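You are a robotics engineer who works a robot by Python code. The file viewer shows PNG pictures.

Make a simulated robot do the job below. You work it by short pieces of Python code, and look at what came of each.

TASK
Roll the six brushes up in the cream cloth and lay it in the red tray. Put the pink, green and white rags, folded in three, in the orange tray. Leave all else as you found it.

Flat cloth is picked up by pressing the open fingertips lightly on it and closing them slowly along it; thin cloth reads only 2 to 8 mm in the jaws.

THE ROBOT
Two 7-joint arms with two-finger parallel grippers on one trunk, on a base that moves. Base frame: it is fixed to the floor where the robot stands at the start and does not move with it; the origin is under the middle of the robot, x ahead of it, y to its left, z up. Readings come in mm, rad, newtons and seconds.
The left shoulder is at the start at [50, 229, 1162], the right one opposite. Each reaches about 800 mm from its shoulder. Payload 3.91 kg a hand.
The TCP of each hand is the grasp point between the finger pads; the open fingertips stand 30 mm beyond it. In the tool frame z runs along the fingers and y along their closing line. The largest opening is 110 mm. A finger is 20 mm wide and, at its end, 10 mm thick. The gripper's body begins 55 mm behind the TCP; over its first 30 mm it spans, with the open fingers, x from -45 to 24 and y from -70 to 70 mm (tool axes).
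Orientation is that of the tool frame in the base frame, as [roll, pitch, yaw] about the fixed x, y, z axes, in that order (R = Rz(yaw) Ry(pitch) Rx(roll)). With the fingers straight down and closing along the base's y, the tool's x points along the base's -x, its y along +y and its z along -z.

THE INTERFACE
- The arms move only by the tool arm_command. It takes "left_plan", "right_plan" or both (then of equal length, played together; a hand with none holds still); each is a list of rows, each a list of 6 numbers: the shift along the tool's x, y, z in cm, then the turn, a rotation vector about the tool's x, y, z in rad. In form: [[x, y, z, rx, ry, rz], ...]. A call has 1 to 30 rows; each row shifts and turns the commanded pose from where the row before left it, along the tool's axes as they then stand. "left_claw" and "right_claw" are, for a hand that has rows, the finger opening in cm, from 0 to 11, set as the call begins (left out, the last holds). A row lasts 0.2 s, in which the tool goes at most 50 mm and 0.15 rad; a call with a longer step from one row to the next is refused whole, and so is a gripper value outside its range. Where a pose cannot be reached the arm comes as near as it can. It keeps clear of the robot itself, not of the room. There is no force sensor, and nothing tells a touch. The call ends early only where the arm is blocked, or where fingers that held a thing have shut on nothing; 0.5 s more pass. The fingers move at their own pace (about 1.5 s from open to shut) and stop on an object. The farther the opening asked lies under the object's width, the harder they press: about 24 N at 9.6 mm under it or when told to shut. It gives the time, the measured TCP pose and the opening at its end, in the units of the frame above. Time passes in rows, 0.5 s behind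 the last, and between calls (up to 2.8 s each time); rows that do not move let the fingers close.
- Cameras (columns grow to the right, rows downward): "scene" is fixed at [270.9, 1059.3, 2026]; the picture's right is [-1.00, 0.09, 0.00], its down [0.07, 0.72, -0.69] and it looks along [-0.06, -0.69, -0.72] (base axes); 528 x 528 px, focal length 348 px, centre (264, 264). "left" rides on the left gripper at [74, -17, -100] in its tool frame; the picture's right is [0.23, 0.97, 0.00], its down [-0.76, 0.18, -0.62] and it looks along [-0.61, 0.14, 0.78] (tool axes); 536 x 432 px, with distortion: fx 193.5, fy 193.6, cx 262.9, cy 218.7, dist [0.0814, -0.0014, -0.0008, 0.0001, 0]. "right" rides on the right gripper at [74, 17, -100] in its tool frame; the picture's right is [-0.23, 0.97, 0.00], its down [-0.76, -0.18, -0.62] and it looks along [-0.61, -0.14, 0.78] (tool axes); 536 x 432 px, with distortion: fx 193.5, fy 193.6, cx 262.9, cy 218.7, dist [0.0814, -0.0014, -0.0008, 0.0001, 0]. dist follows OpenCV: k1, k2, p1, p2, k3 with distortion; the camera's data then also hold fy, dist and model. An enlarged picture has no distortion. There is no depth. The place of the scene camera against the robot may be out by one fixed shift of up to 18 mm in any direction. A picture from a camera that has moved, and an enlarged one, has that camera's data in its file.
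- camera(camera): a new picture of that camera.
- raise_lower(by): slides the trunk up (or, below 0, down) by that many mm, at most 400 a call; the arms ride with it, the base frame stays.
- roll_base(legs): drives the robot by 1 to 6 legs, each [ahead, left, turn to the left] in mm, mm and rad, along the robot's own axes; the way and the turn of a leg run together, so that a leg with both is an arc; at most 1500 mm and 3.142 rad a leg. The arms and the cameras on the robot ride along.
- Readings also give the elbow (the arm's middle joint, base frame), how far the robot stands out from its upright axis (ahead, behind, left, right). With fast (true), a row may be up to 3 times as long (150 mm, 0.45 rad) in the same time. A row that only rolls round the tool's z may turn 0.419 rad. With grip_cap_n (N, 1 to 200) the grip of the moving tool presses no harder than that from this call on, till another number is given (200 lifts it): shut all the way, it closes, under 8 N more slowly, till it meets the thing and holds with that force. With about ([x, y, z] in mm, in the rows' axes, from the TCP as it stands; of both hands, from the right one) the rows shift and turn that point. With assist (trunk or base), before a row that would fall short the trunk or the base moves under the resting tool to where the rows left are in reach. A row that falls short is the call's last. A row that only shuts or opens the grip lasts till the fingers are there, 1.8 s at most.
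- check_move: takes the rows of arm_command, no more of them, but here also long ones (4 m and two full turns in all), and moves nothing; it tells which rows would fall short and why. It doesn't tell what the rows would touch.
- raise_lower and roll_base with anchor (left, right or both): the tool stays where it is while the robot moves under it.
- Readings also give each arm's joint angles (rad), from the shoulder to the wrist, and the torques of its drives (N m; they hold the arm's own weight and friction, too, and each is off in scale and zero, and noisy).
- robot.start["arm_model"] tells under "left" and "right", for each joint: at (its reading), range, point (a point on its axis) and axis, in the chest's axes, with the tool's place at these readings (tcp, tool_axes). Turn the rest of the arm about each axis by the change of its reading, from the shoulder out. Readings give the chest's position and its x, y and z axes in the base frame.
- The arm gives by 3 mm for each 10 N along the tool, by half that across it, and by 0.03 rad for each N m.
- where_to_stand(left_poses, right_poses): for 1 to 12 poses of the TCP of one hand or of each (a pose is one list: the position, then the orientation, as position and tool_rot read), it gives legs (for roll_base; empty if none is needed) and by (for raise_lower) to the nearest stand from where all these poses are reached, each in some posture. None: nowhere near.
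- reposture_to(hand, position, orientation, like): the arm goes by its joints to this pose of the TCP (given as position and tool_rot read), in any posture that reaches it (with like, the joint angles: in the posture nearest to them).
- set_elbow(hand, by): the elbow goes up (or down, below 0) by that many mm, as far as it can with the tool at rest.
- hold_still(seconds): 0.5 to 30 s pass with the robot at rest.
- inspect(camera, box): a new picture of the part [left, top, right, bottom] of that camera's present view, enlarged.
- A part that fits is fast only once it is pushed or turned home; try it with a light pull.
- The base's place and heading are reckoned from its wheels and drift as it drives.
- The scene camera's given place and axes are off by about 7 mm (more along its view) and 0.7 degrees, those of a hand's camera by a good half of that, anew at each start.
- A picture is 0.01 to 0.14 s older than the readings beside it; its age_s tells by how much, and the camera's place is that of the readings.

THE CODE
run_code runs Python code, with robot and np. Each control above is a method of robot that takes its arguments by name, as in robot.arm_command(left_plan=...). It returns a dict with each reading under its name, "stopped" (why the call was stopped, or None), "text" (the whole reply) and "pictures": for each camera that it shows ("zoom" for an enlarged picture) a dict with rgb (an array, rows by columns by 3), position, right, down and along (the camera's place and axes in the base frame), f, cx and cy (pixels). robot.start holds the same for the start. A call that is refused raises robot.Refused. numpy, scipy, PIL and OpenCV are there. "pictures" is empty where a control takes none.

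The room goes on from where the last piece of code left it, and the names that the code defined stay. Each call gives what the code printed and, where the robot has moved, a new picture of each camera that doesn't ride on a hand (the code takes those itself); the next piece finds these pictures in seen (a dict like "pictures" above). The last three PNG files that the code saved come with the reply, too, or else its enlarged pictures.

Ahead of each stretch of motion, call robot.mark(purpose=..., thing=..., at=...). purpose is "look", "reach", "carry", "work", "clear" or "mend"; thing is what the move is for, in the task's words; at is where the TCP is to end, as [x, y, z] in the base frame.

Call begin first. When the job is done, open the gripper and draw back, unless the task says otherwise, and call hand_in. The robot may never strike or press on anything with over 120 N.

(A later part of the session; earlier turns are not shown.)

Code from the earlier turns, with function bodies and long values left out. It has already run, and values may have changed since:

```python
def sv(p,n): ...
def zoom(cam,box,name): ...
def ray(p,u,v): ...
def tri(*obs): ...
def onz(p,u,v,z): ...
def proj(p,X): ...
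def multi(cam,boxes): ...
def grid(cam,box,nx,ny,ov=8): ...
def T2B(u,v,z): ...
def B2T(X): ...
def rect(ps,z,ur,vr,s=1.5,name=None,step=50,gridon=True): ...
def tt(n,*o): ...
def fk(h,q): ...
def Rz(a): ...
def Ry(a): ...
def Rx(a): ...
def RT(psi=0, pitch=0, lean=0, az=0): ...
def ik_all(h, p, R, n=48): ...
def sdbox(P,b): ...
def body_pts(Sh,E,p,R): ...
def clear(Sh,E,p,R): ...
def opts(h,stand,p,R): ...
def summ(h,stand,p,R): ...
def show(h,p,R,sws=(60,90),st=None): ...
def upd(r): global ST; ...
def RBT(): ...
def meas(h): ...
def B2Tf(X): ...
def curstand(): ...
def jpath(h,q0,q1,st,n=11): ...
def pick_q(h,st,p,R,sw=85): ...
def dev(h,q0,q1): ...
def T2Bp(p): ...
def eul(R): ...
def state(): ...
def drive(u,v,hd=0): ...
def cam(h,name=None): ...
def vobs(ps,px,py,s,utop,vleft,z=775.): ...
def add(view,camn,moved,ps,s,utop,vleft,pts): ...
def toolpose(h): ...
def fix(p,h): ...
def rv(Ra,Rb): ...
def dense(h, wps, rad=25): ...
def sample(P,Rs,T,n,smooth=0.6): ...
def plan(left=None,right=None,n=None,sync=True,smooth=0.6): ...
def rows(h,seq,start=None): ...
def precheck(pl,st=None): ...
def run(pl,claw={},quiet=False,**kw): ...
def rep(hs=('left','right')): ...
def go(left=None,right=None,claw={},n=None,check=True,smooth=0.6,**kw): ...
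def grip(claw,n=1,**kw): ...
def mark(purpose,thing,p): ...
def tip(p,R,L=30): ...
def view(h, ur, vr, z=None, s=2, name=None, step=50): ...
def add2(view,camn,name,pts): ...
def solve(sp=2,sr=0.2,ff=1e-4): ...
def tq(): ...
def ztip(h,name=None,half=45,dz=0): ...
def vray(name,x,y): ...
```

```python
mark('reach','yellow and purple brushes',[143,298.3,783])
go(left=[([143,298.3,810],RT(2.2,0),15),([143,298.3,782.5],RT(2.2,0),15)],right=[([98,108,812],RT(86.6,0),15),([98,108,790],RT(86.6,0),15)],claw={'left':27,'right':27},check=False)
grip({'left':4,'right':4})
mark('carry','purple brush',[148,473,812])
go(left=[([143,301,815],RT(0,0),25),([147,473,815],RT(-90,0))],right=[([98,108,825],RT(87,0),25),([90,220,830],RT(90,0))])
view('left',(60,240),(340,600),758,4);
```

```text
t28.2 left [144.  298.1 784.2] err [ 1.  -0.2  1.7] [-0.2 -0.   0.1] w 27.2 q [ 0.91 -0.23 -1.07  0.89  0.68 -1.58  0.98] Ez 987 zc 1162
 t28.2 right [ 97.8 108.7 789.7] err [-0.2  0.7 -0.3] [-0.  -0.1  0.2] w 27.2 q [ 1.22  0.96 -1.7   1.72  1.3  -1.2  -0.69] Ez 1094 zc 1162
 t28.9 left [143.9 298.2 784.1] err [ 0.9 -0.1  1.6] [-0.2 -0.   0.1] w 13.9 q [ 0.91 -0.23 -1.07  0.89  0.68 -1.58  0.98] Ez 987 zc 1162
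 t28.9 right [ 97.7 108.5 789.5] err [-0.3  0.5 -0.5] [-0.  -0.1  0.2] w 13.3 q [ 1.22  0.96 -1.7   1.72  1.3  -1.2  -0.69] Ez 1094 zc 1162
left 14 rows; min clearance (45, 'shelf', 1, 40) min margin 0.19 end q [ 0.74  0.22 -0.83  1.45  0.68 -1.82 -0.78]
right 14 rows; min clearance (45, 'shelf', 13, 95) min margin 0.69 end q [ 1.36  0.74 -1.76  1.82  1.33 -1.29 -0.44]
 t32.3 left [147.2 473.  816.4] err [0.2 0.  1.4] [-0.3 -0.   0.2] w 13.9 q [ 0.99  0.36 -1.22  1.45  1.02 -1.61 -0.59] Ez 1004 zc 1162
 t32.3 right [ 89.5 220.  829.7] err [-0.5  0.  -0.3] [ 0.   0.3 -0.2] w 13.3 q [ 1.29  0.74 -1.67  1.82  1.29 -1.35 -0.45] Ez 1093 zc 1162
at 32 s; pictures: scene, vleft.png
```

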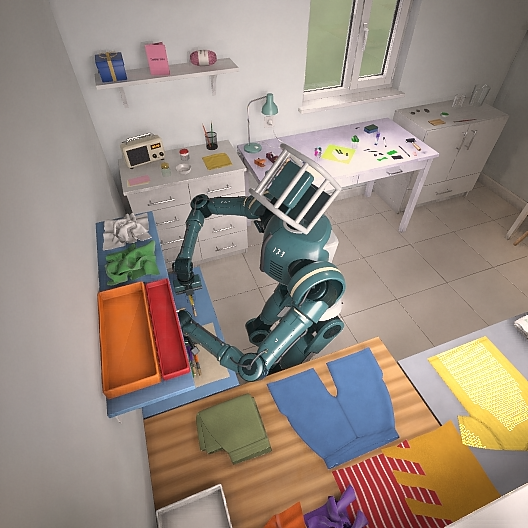

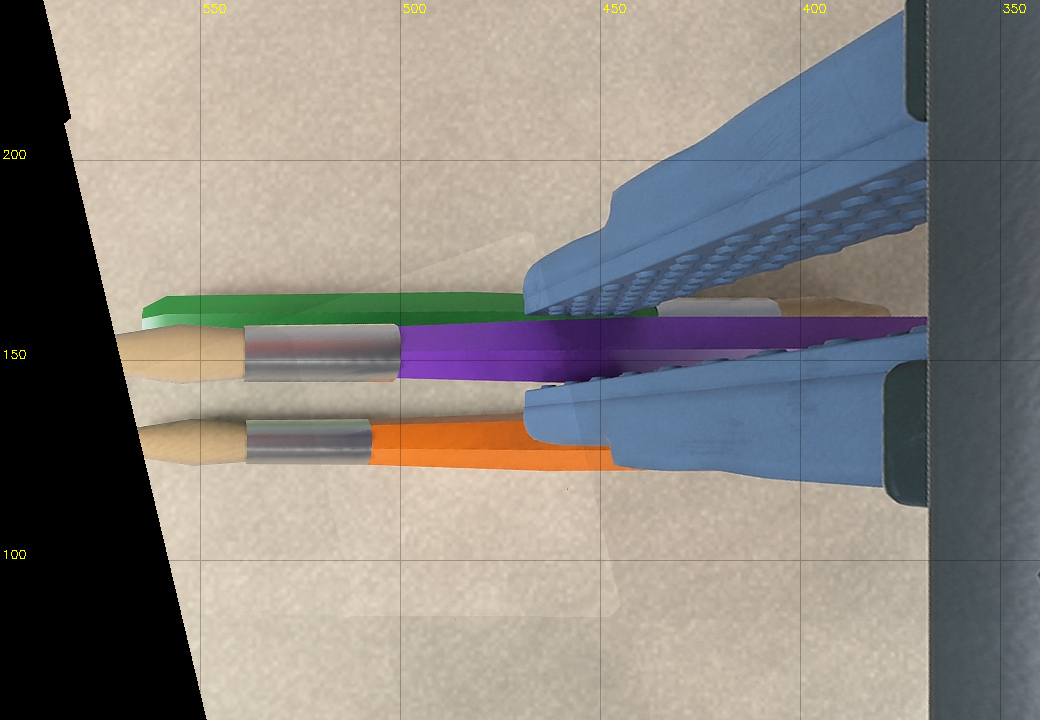

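```python
mark('carry','purple brush',[144,469,796.5])
go(left=[([144,469,796.5],RT(-90,0),12)],check=False)
grip({'left':18},quiet=True)
view('left',(90,200),(360,580),758,4,'a')
mark('carry','yellow brush',[140,469,830])
go(left=[([144,472,822],RT(-90,0),25),([125,660,845],RT(-90,0))],right=[([100,260,832],RT(90,0)),([140,469,832],RT(90,0))],check=False)
view('right',(60,240),(340,600),768,4);zoom('scene',[180,325,230,395],'s');
```

```text
t33.1 left [144.2 469.  797.7] err [ 0.2 -0.   1.2] [-0.2 -0.   0.2] w 13.9 q [ 0.96  0.35 -1.23  1.42  0.99 -1.57 -0.59] Ez 996 zc 1162
 t35.4 left [125.4 659.6 845.1] err [ 0.4 -0.4  0.1] [-0.3 -0.2  0.3] w 17.7 q [ 0.91  0.87 -1.07  1.7   1.17 -1.58 -0.84] Ez 1038 zc 1162
 t35.4 right [138.7 469.6 832.1] err [-1.3  0.6  0.1] [-0.1  0.1 -0.2] w 13.3 q [ 1.28 -0.07 -1.62  1.08  1.33 -1.42 -0.39] Ez 1073 zc 1162
s (528, 528, 3) {'position': array([ 270.9, 1059.3, 2026. ]), 'right': array([-1.  ,  0.09,  0.  ]), 'down': array([ 0.07,  0.72, -0.69]), 'along': array([-0.06, -0.69, -0.72]), 'f': 2624.6, 'cx': 709.0, 'cy': -460.1, 'age_s': 0.065}
at 35 s; pictures: scene, a.png, vright.png, s.png
```

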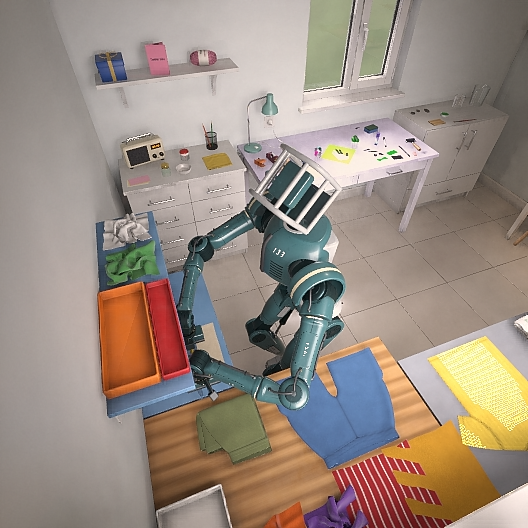

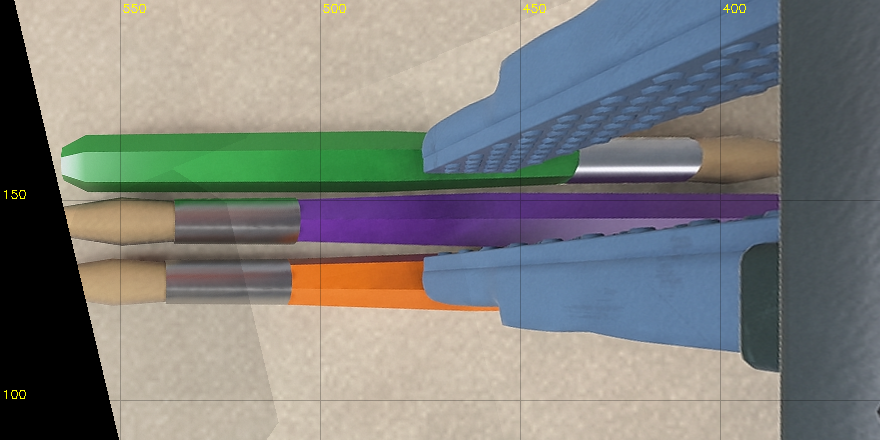

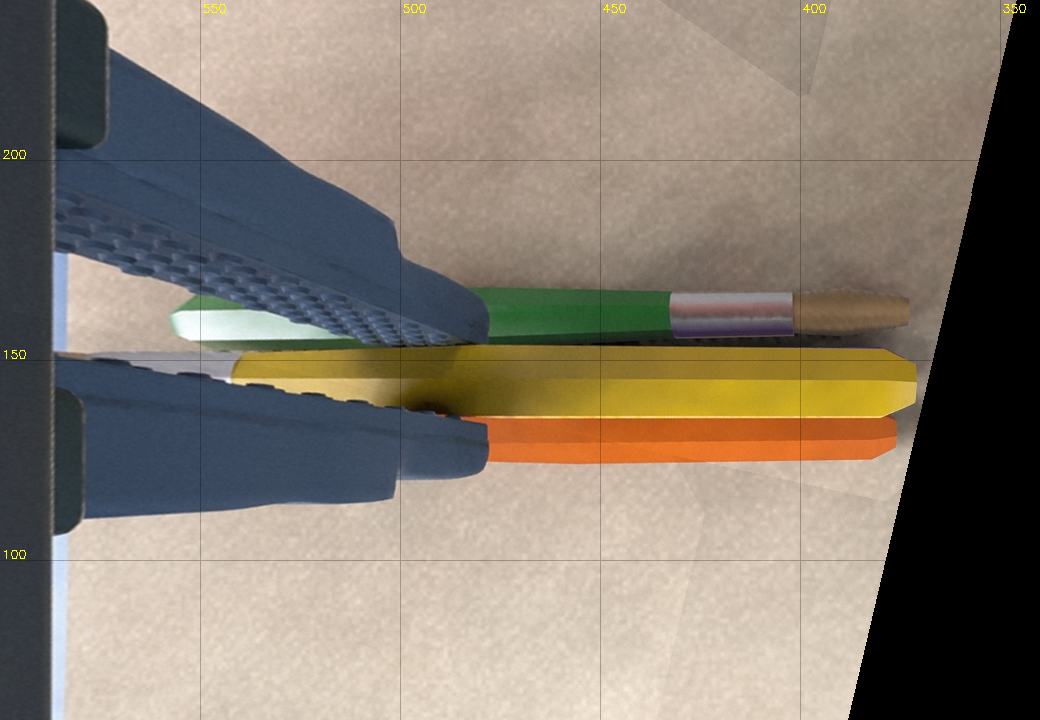

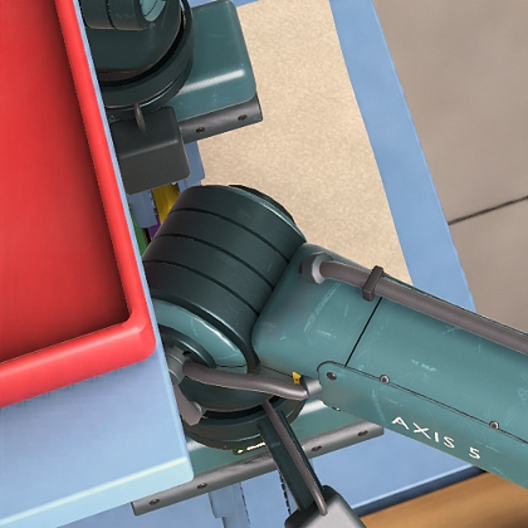

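```python
mark('carry','yellow brush',[132.5,468,805.5])
go(right=[([133,468,820],RT(90.5,0),12),([133,468,805.5],RT(90.5,0),12)],check=False)
grip({'right':18},quiet=True)
view('right',(90,200),(360,580),780,4,'a')
mark('reach','black brush',[168,110,820])
go(right=[([133,466,840],RT(90.5,0),25),([150,300,835],RT(90,0)),([168,110,822],RT(90,0))],check=False)
view('right',(60,330),(0,300),765,2.5);zoom('scene',[180,325,230,395],'s');
```

```text
t36.4 right [131.6 468.3 805.5] err [-1.4  0.3  0. ] [-0.1 -0.  -0.2] w 13.3 q [ 1.23 -0.07 -1.64  1.07  1.29 -1.38 -0.39] Ez 1059 zc 1162
 t39.6 right [167.  110.4 822.2] err [-1.   0.4  0.2] [0.3 0.2 0.2] w 18.4 q [ 1.26  0.83 -1.59  1.46  1.39 -1.3  -0.91] Ez 1094 zc 1162
s (528, 528, 3) {'position': array([ 270.9, 1059.3, 2026. ]), 'right': array([-1.  ,  0.09,  0.  ]), 'down': array([ 0.07,  0.72, -0.69]), 'along': array([-0.06, -0.69, -0.72]), 'f': 2624.6, 'cx': 709.0, 'cy': -460.1, 'age_s': 0.07}
at 40 s; pictures: scene, a.png, vright.png, s.png
```

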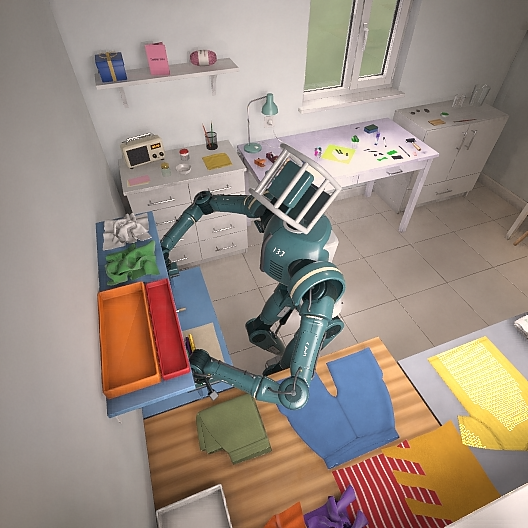

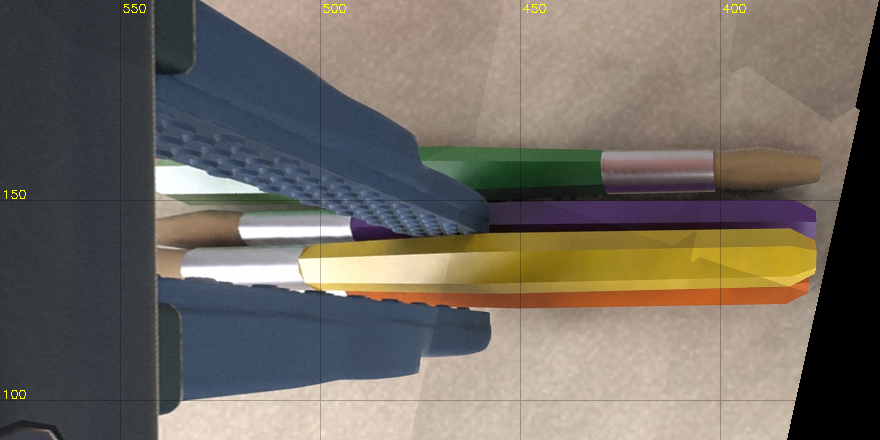

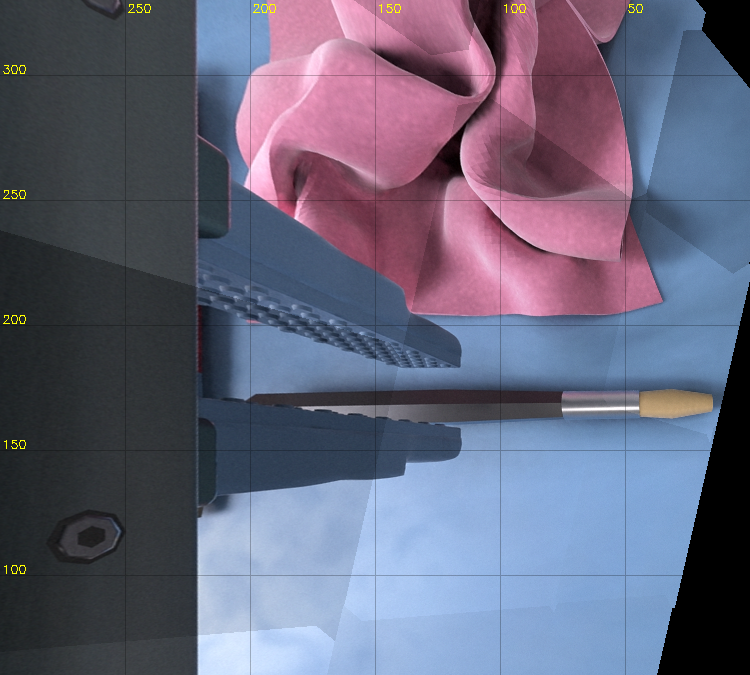

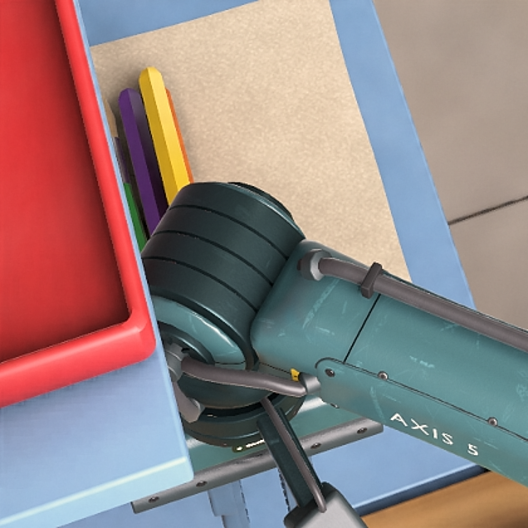

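```python
go(right=[([168.5,110,810],RT(90,0),15),([168.5,110,791.5],RT(90,0),15)],claw={'right':27},check=False)
grip({'right':4})
mark('carry','black brush',[155,470,830])
go(right=[([166,112,822],RT(90,0),25),([155,330,835],RT(90,0)),([155,469,835],RT(90.5,0))],check=False)
view('right',(90,200),(360,580),775,4,'a');
```

```text
t40.5 right [168.  110.2 791.4] err [-0.5  0.2 -0.1] [0.3 0.2 0.1] w 27.2 q [ 1.23  0.79 -1.63  1.4   1.39 -1.23 -0.93] Ez 1084 zc 1163
 t41.2 right [167.9 110.1 791.4] err [-0.6  0.1 -0.1] [0.3 0.2 0.1] w 13.9 q [ 1.23  0.79 -1.63  1.4   1.38 -1.23 -0.93] Ez 1084 zc 1163
 t43.7 right [154.4 469.3 834.7] err [-0.6  0.3 -0.3] [0.4 0.1 0.1] w 13.9 q [ 1.28 -0.09 -1.6   1.    1.33 -1.41 -0.46] Ez 1075 zc 1162
at 44 s; pictures: scene, a.png
```

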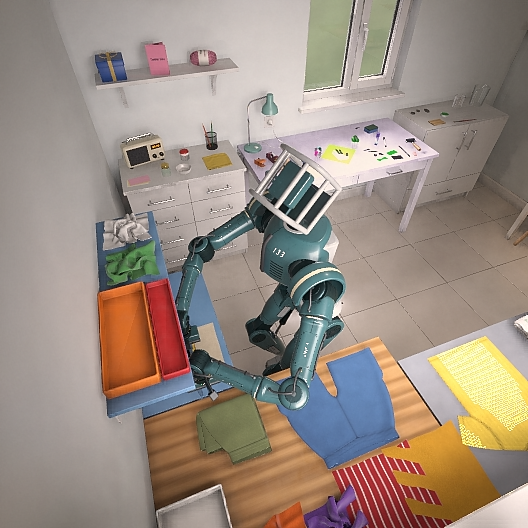

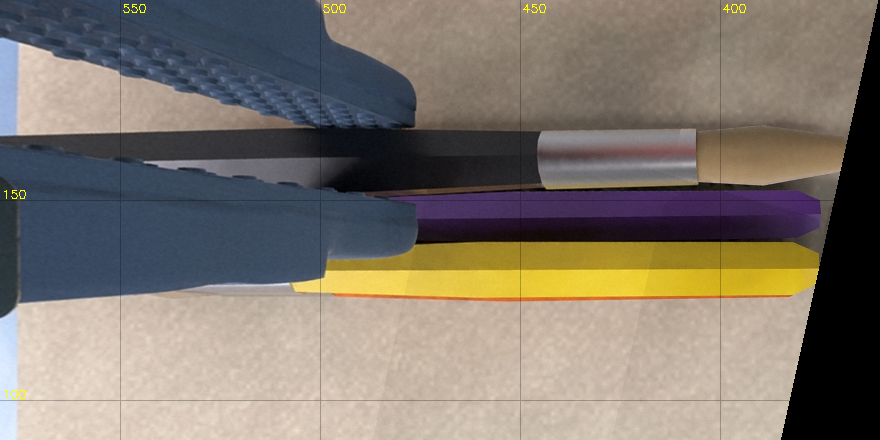

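```python
mark('carry','black brush',[162.5,470,807])
go(right=[([162.5,470,824],RT(90.7,0),12),([162.5,470,807],RT(90.7,0),12)],check=False)
grip({'right':18.5},quiet=True)
mark('reach','red brush',[216,232,820])
go(right=[([162.5,468,838],RT(90.7,0),25),([180,350,832],RT(55,0)),([216,232,820],RT(2.5,0))])
view('right',(80,330),(140,580),765,2.5);
```

```text
t44.6 right [161.2 470.2 806.9] err [-1.3  0.2 -0.1] [ 0.4  0.1 -0.1] w 13.9 q [ 1.24 -0.13 -1.61  0.9   1.31 -1.37 -0.52] Ez 1061 zc 1162
right 13 rows; min clearance (20, 'shelf', 1, 80) min margin 0.29 end q [ 1.2   0.44 -1.42  1.18  1.26 -1.43  0.69]
 t48.4 right [215.1 232.4 819.8] err [-0.9  0.4 -0.2] [0.2 0.1 0.2] w 18.7 q [ 1.24  0.45 -1.51  1.18  1.33 -1.39  0.7 ] Ez 1069 zc 1161
at 48 s; pictures: scene, vright.png
```

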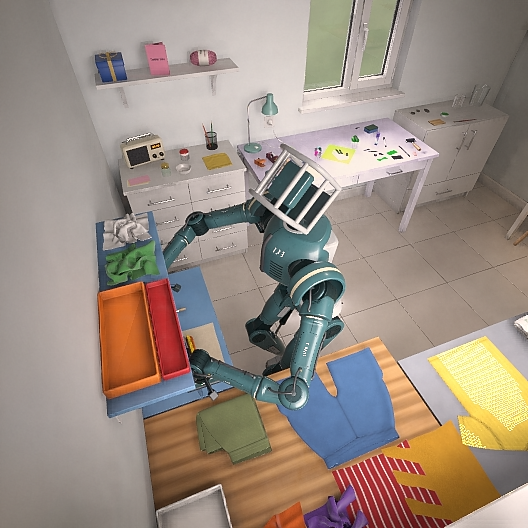

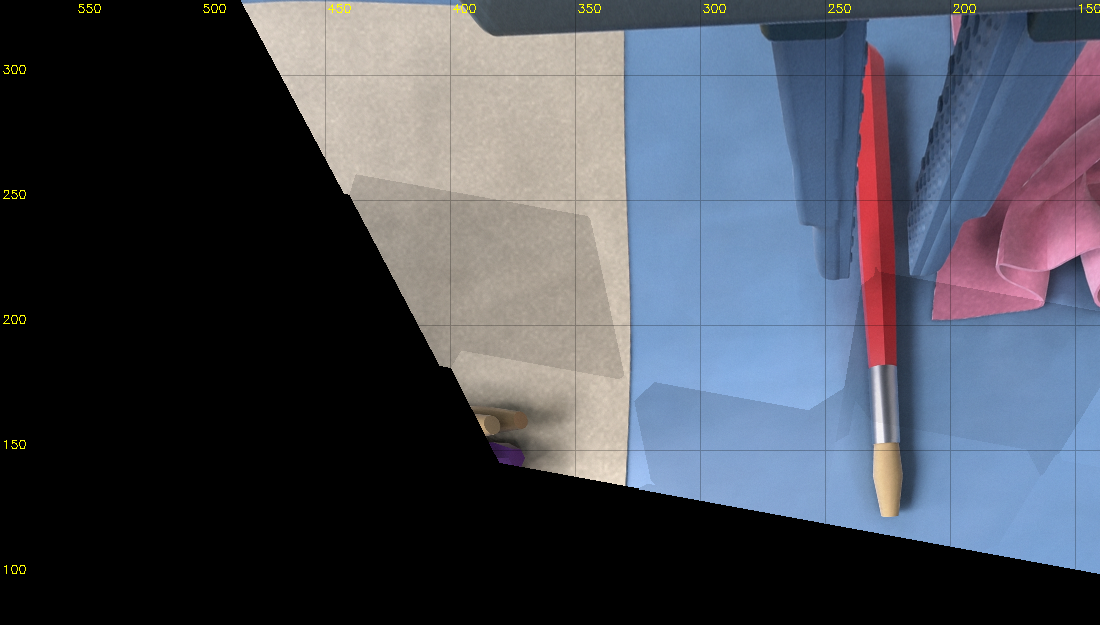

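```python
go(right=[([217,228.5,810],RT(2.7,0),15),([217,228.5,791.5],RT(2.7,0),15)],claw={'right':24},check=False)
grip({'right':4})
mark('carry','red brush',[147.5,470,840])
go(right=[([214,232,825],RT(5,0),25),([165,340,838],RT(60,0)),([148,469,842],RT(90.5,0))],check=False)
view('right',(90,200),(360,580),782,4,'a');zoom('scene',[180,325,230,395],'s');
```

```text
t49.2 right [216.2 228.9 791. ] err [-0.8  0.4 -0.5] [ 0.2  0.1 -0. ] w 23.8 q [ 1.2   0.43 -1.51  1.12  1.31 -1.34  0.67] Ez 1056 zc 1161
 t50.0 right [216.1 229.  791.1] err [-0.9  0.5 -0.4] [ 0.2  0.1 -0. ] w 13.3 q [ 1.2   0.43 -1.51  1.12  1.31 -1.34  0.67] Ez 1056 zc 1161
 t53.2 right [147.  468.9 842.1] err [-1.  -0.1  0.1] [-0.   0.2 -0.1] w 13.3 q [ 1.31 -0.08 -1.61  1.06  1.35 -1.43 -0.42] Ez 1080 zc 1162
s (528, 528, 3) {'position': array([ 270.9, 1059.3, 2026. ]), 'right': array([-1.  ,  0.09,  0.  ]), 'down': array([ 0.07,  0.72, -0.69]), 'along': array([-0.06, -0.69, -0.72]), 'f': 2624.6, 'cx': 709.0, 'cy': -460.1, 'age_s': 0.068}
at 53 s; pictures: scene, a.png, s.png
```

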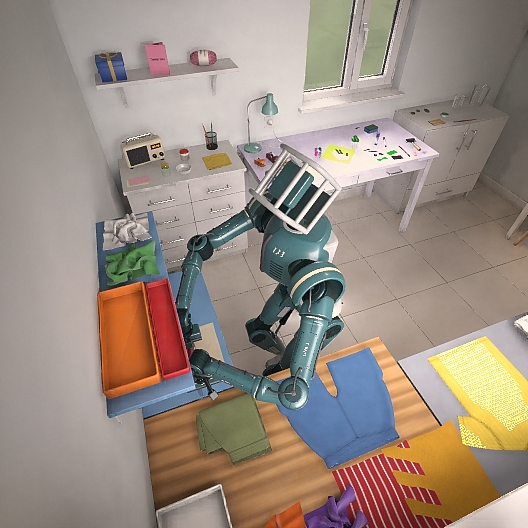

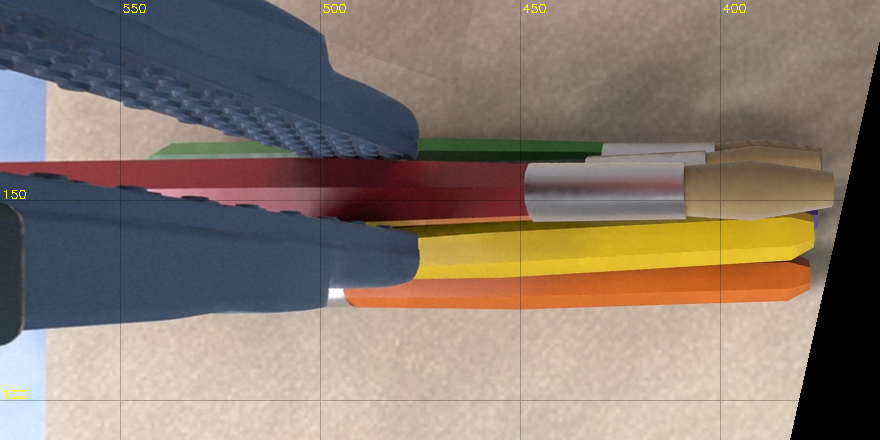

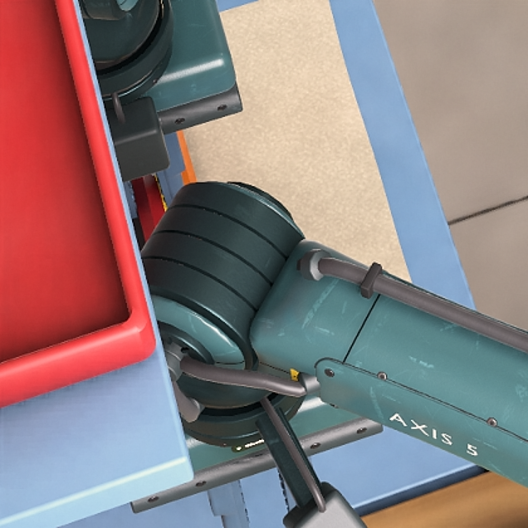

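```python
mark('carry','red brush',[147.5,469,817])
go(right=[([147.5,469,817],RT(91.5,0),10)],check=False)
grip({'right':19},quiet=True)
view('right',(90,200),(360,580),782,4,'a')
mark('reach','cream cloth',[35,380,830])
go(right=[([147.5,468,845],RT(91,0),25),([90,420,845],RT(90,0)),([40,378,825],RT(90,0))],left=[([110,650,845],RT(-90,0)),([70,600,840],RT(-90,0)),([36,560,820],RT(-90,0))],claw={'left':44})
view('right',(-20,250),(300,600),761,3);view('left',(-20,250),(340,640),752,3);
```

```text
t54.3 right [146.1 469.5 817. ] err [-1.4  0.5  0. ] [-0.   0.2 -0.1] w 13.3 q [ 1.26 -0.09 -1.63  1.01  1.33 -1.39 -0.46] Ez 1067 zc 1162
left 5 rows; min clearance (21, 'shelf', 0, 75) min margin 0.43 end q [ 0.91  0.79 -1.31  2.01  1.07 -1.56 -0.41]
right 5 rows; min clearance (17, 'shelf', 1, 85) min margin 0.33 end q [ 1.26  0.31 -1.7   1.77  1.23 -1.42 -0.07]
 t57.2 left [ 36.5 559.9 820.5] err [ 0.5 -0.1  0.5] [-0.2 -0.2 -0.1] w 43.9 q [ 0.81  0.77 -1.19  2.01  1.02 -1.62 -0.45] Ez 1005 zc 1161
 t57.2 right [ 38.1 378.1 825. ] err [-1.9  0.1  0. ] [ 0.2 -0.2  0.4] w 19.4 q [ 1.25  0.32 -1.69  1.78  1.22 -1.42 -0.07] Ez 1065 zc 1161
at 57 s; pictures: scene, a.png, vright.png, vleft.png
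```

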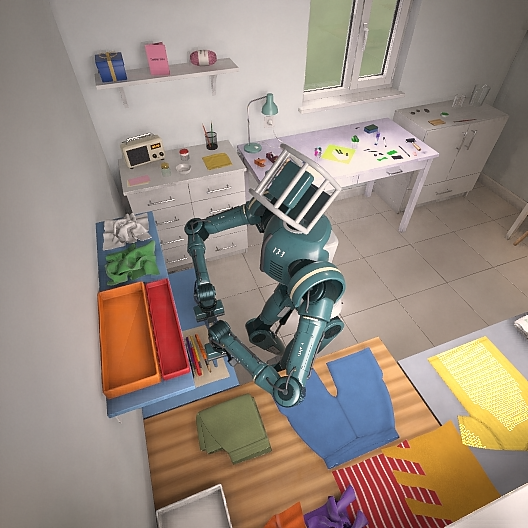

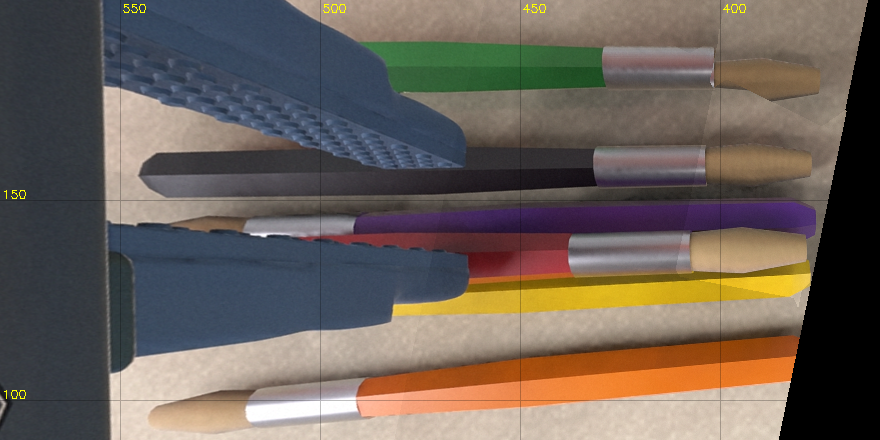

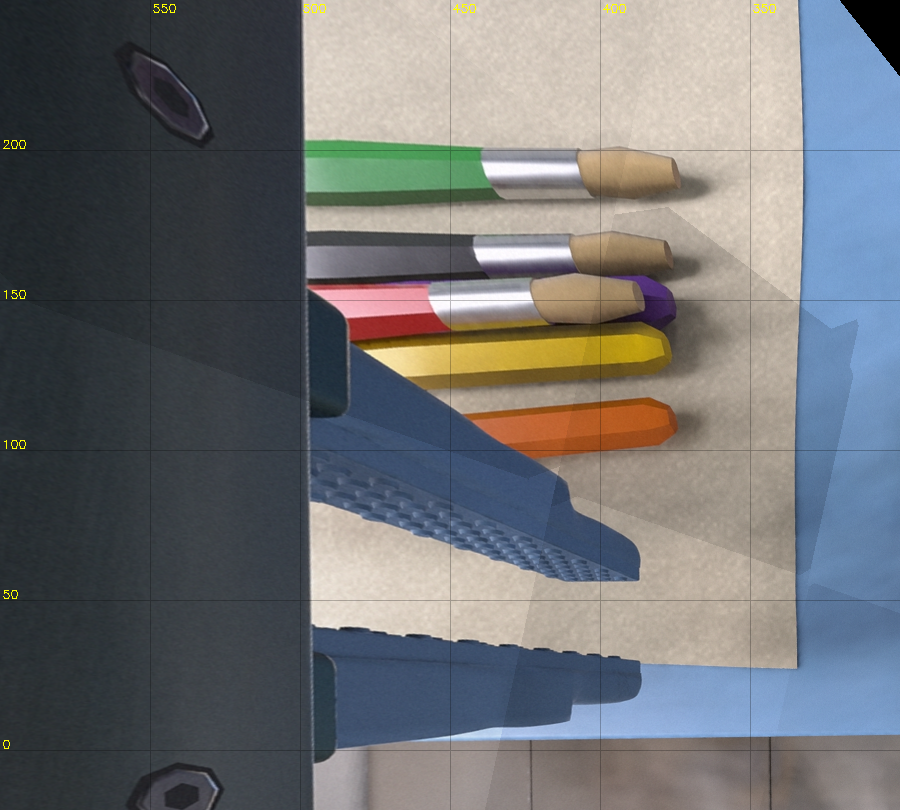

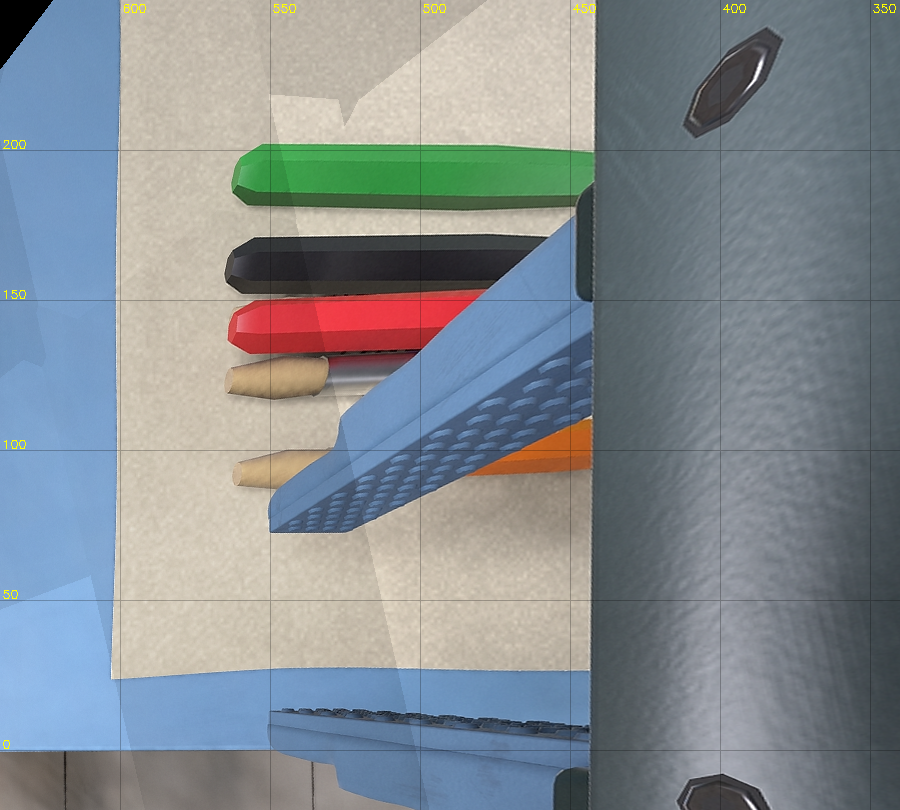

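```python
mark('reach','cream cloth',[43,560,779])
go(left=[([42,560,795],RT(-90,0),15),([42,560,778.5],RT(-90,0),8)],right=[([46,378,802],RT(90,0),15),([46,378,787],RT(90,0),8)],claw={'left':40,'right':40},check=False);tq()
ztip('left',half=60);ztip('right',half=60);
```

```text
t58.3 left [ 42.  559.4 781.9] err [ 0.  -0.6  3.4] [-0.2 -0.2 -0.1] w 39.8 q [ 0.76  0.74 -1.22  1.91  0.96 -1.54 -0.5 ] Ez 993 zc 1162
 t58.3 right [ 44.8 378.2 789.1] err [-1.2  0.2  2.1] [ 0.2 -0.3 -0.1] w 40.5 q [ 1.19  0.3  -1.72  1.69  1.17 -1.36 -0.11] Ez 1048 zc 1162
  tq {'left': [7.79, 2.15, 3.7, 1.69, 0.01, 0.01, -0.09], 'right': [13.48, -1.13, 3.08, 3.26, -0.07, 0.07, 0.12]}
at 58 s; pictures: scene, zleft.png, zright.png
```

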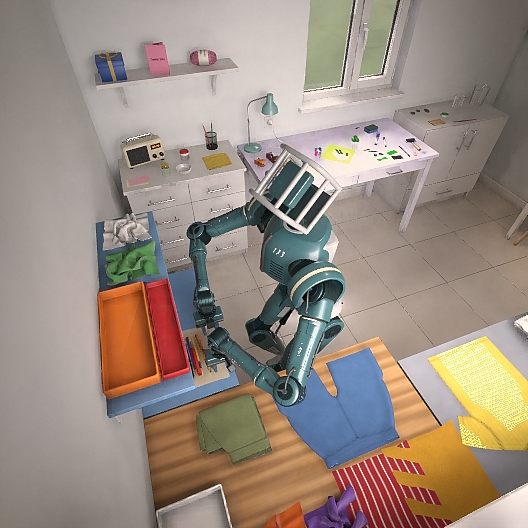

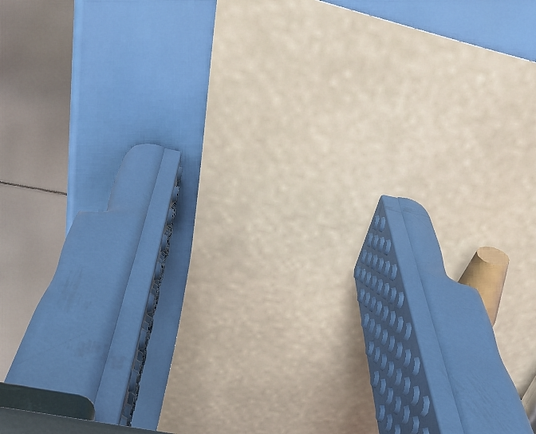

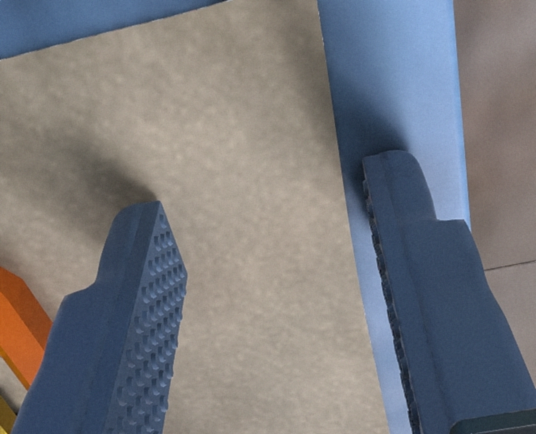

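```python
mark('work','cream cloth',[42,560,780])
go(left=[([42,560,780],RT(-90,0),8)],right=[([46,378,787.3],RT(90,0),8)],claw={'left':27,'right':27},check=False)
grip({'left':14,'right':14})
ztip('left',half=60);ztip('right',half=60);
```

```text
t59.2 left [ 42.  559.3 781.7] err [-0.  -0.7  1.7] [-0.1 -0.  -0.2] w 27.2 q [ 0.77  0.74 -1.22  1.91  0.96 -1.54 -0.5 ] Ez 992 zc 1161
 t59.2 right [ 45.7 378.8 789.3] err [-0.3  0.8  2. ] [ 0.  -0.1  0. ] w 26.9 q [ 1.2   0.29 -1.72  1.68  1.18 -1.36 -0.11] Ez 1048 zc 1161
 t64.4 left [ 42.8 559.  781.6] err [ 0.8 -1.   1.6] [-0.1 -0.3 -0.2] w 14.3 q [ 0.77  0.74 -1.22  1.92  0.95 -1.54 -0.5 ] Ez 992 zc 1161
 t64.4 right [ 45.2 378.8 789.3] err [-0.8  0.8  2. ] [ 0.1 -0.2  0.3] w 12.2 q [ 1.2   0.3  -1.72  1.69  1.17 -1.36 -0.12] Ez 1048 zc 1161
at 65 s; pictures: scene, zleft.png, zright.png
```

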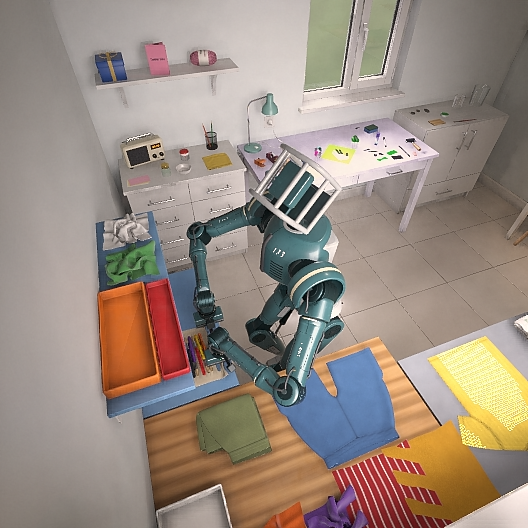

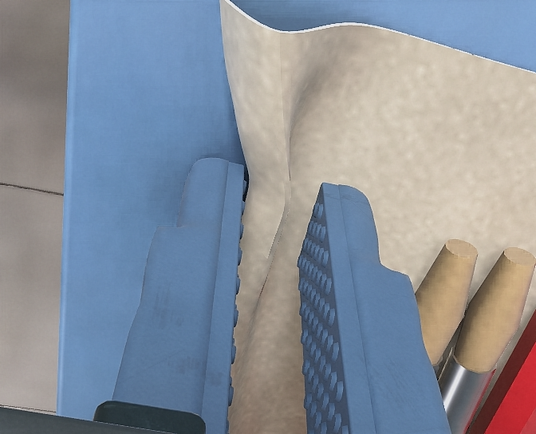

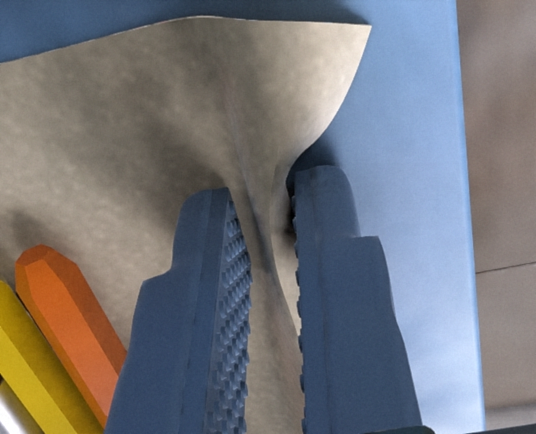

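```python
grip({'left':0,'right':0})
view('right',(-20,330),(300,600),761,2.5);view('left',(-20,330),(340,640),752,2.5);zoom('scene',[175,320,240,400],'s');
```

```text
t68.8 left [ 42.8 558.8 781.8] err [ 0.8 -1.2  1.8] [-0.2 -0.3  0.3] w 6.5 q [ 0.76  0.74 -1.22  1.92  0.95 -1.54 -0.49] Ez 992 zc 1161
 t68.8 right [ 45.4 378.6 789.4] err [-0.6  0.6  2.1] [0.2 0.1 0.1] w 2.0 q [ 1.19  0.3  -1.72  1.68  1.18 -1.36 -0.12] Ez 1047 zc 1161
s (528, 528, 3) {'position': array([ 270.9, 1059.3, 2026. ]), 'right': array([-1.  ,  0.09,  0.  ]), 'down': array([ 0.07,  0.72, -0.69]), 'along': array([-0.06, -0.69, -0.72]), 'f': 2296.5, 'cx': 636.9, 'cy': -369.6, 'age_s': 0.093}
at 70 s; pictures: scene, vright.png, vleft.png, s.png
```

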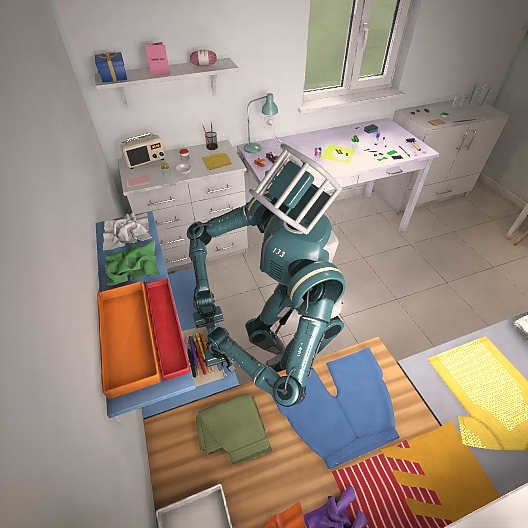

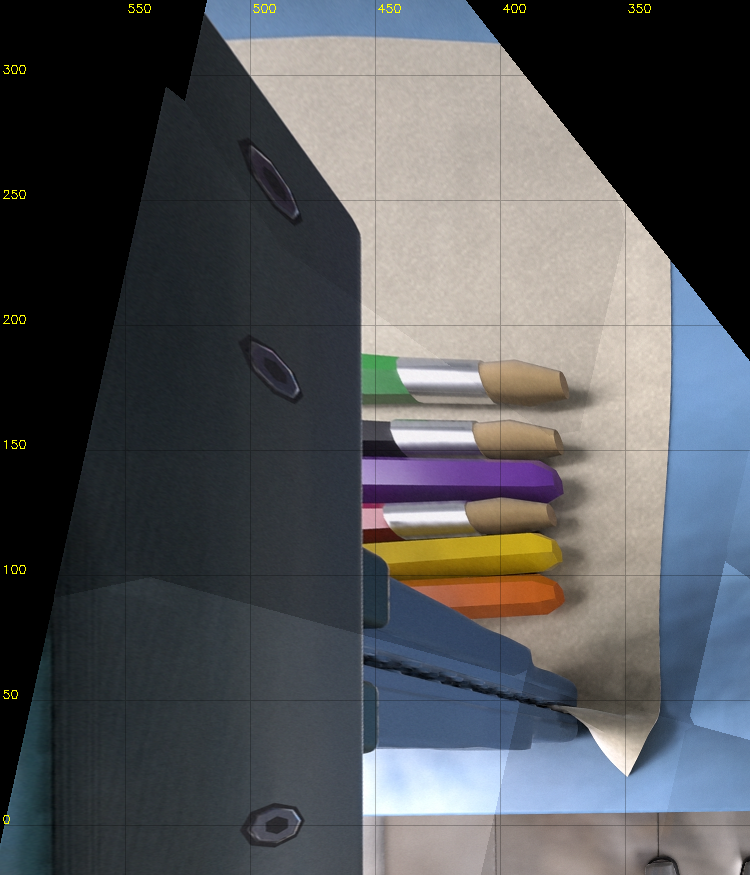

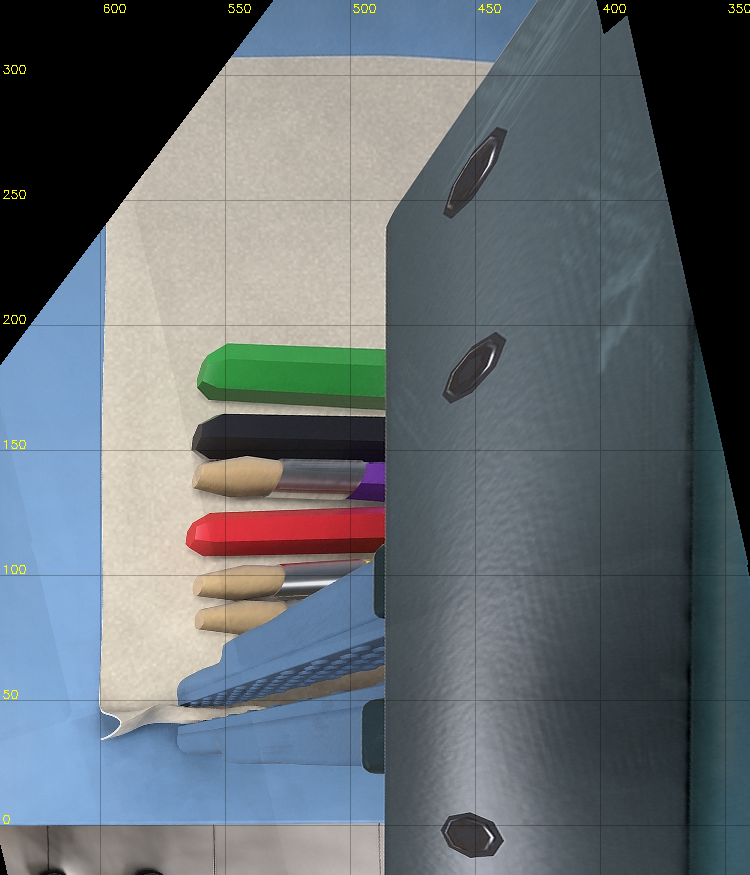

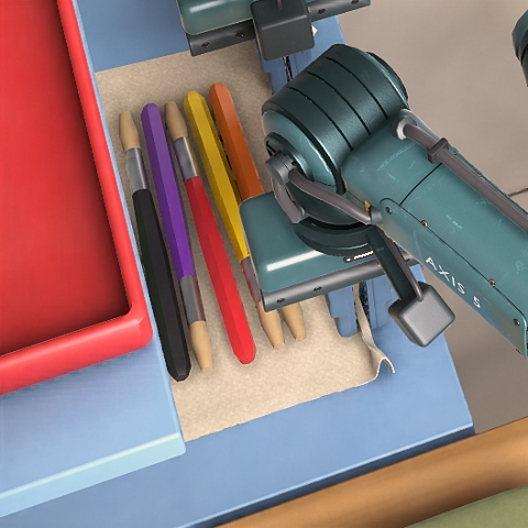

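```python
for h,pt in (('left',[130,555,758]),('right',[130,385,767])):
    p=fix(robot.camera(camera=h)['pictures'][h],h);c=proj(p,T2B(*pt))[0];print(c)
    zoom(h,[int(c[0]-75),int(c[1]-55),int(c[0]+75),int(c[1]+65)],'e'+h)
zoom('scene',[185,345,220,380],'s');print(robot.camera(camera='left')['text'][:300])
```

```text
[364.18 214.69]
eleft (434, 536, 3) {'position': array([329.9, 488.4, 883. ]), 'right': array([0.88, 0.47, 0.  ]), 'down': array([ 0.36, -0.69,  0.63]), 'along': array([ 0.3 , -0.55, -0.78]), 'f': 706.5, 'cx': -82.7, 'cy': 215.7, 'age_s': 0.038}
[162.6  221.28]
eright (434, 536, 3) {'position': array([415.6, 170.7, 889.9]), 'right': array([-1.  , -0.03,  0.  ]), 'down': array([-0.02,  0.78,  0.62]), 'along': array([-0.02,  0.62, -0.78]), 'f': 706.5, 'cx': 617.9, 'cy': 190.6, 'age_s': 0.046}
s (528, 528, 3) {'position': array([ 270.9, 1059.3, 2026. ]), 'right': array([-1.  ,  0.09,  0.  ]), 'down': array([ 0.07,  0.72, -0.69]), 'along': array([-0.06, -0.69, -0.72]), 'f': 5249.1, 'cx': 1191.8, 'cy': -1221.9, 'age_s': 0.093}
taken
at 70 s; pictures: eleft.png, eright.png, s.png
```

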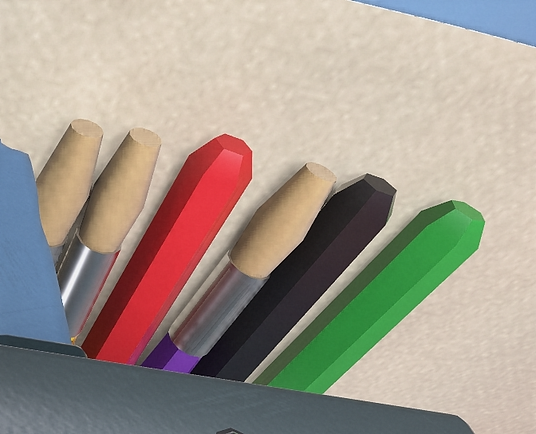

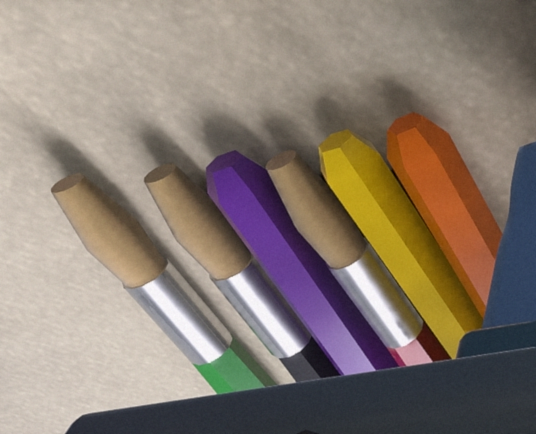

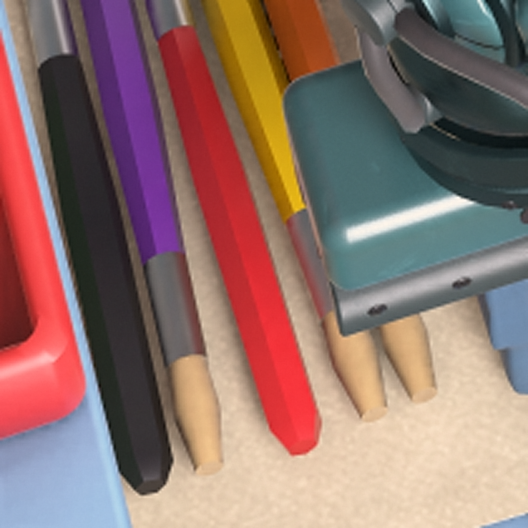

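```python
Z0={'left':751.5,'right':759.2};DU={'left':0.,'right':3.}
def both(pts,vl,vr,sp=12):
    # pts: (u, height of fingertips above the table, pitch[, speed])
    L=[tip([q[0]+DU['left'],vl,Z0['left']+q[1]],RT(-90,q[2]))+(q[3] if len(q)>3 else sp,) for q in pts]
    R=[tip([q[0]+DU['right'],vr,Z0['right']+q[1]],RT(90,q[2]))+(q[3] if len(q)>3 else sp,) for q in pts]
    return dict(left=L,right=R)
full=[(40,3,0,3),(34,5,0,4),(18,7,0,6),(12,10,0,4),(20,27,-4,9),(40,45,-12,9),(66,55,-22,9),(92,43,-30,9),(108,24,-30,8)]
precheck(plan(**both(full,559,378.5)))
mark('work','cream cloth',[50,559,835])
go(**both(full[:6],559,378.5),check=False)
view('right',(-20,330),(300,600),761,2.5);view('left',(-20,330),(340,640),752,2.5);zoom('scene',[175,320,240,400],'s');
```

```text
left 24 rows; min clearance (40, 'shelf', 16, 70) min margin 0.13 end q [ 1.04  0.39 -1.24  1.07  1.4  -1.85 -0.91]
right 24 rows; min clearance (30, 'shelf', 16, 85) min margin 0.33 end q [ 1.23 -0.02 -1.62  0.74  1.73 -1.68 -0.81]
 t73.7 left [ 46.6 558.7 826.4] err [ 0.4 -0.3  0.6] [-0.4 -0.2  0.1] w 2.0 q [ 0.86  0.69 -1.16  1.82  1.22 -1.73 -0.55] Ez 1006 zc 1163
 t73.7 right [ 48.7 378.2 833. ] err [-0.6 -0.3 -0.5] [0.1 0.1 0.1] w 2.0 q [ 1.24  0.28 -1.62  1.59  1.46 -1.49 -0.26] Ez 1064 zc 1163
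s (528, 528, 3) {'position': array([ 270.9, 1059.3, 2026. ]), 'right': array([-1.  ,  0.09,  0.  ]), 'down': array([ 0.07,  0.72, -0.69]), 'along': array([-0.06, -0.69, -0.72]), 'f': 2296.5, 'cx': 636.9, 'cy': -369.6, 'age_s': 0.081}
at 74 s; pictures: scene, vright.png, vleft.png, s.png
```

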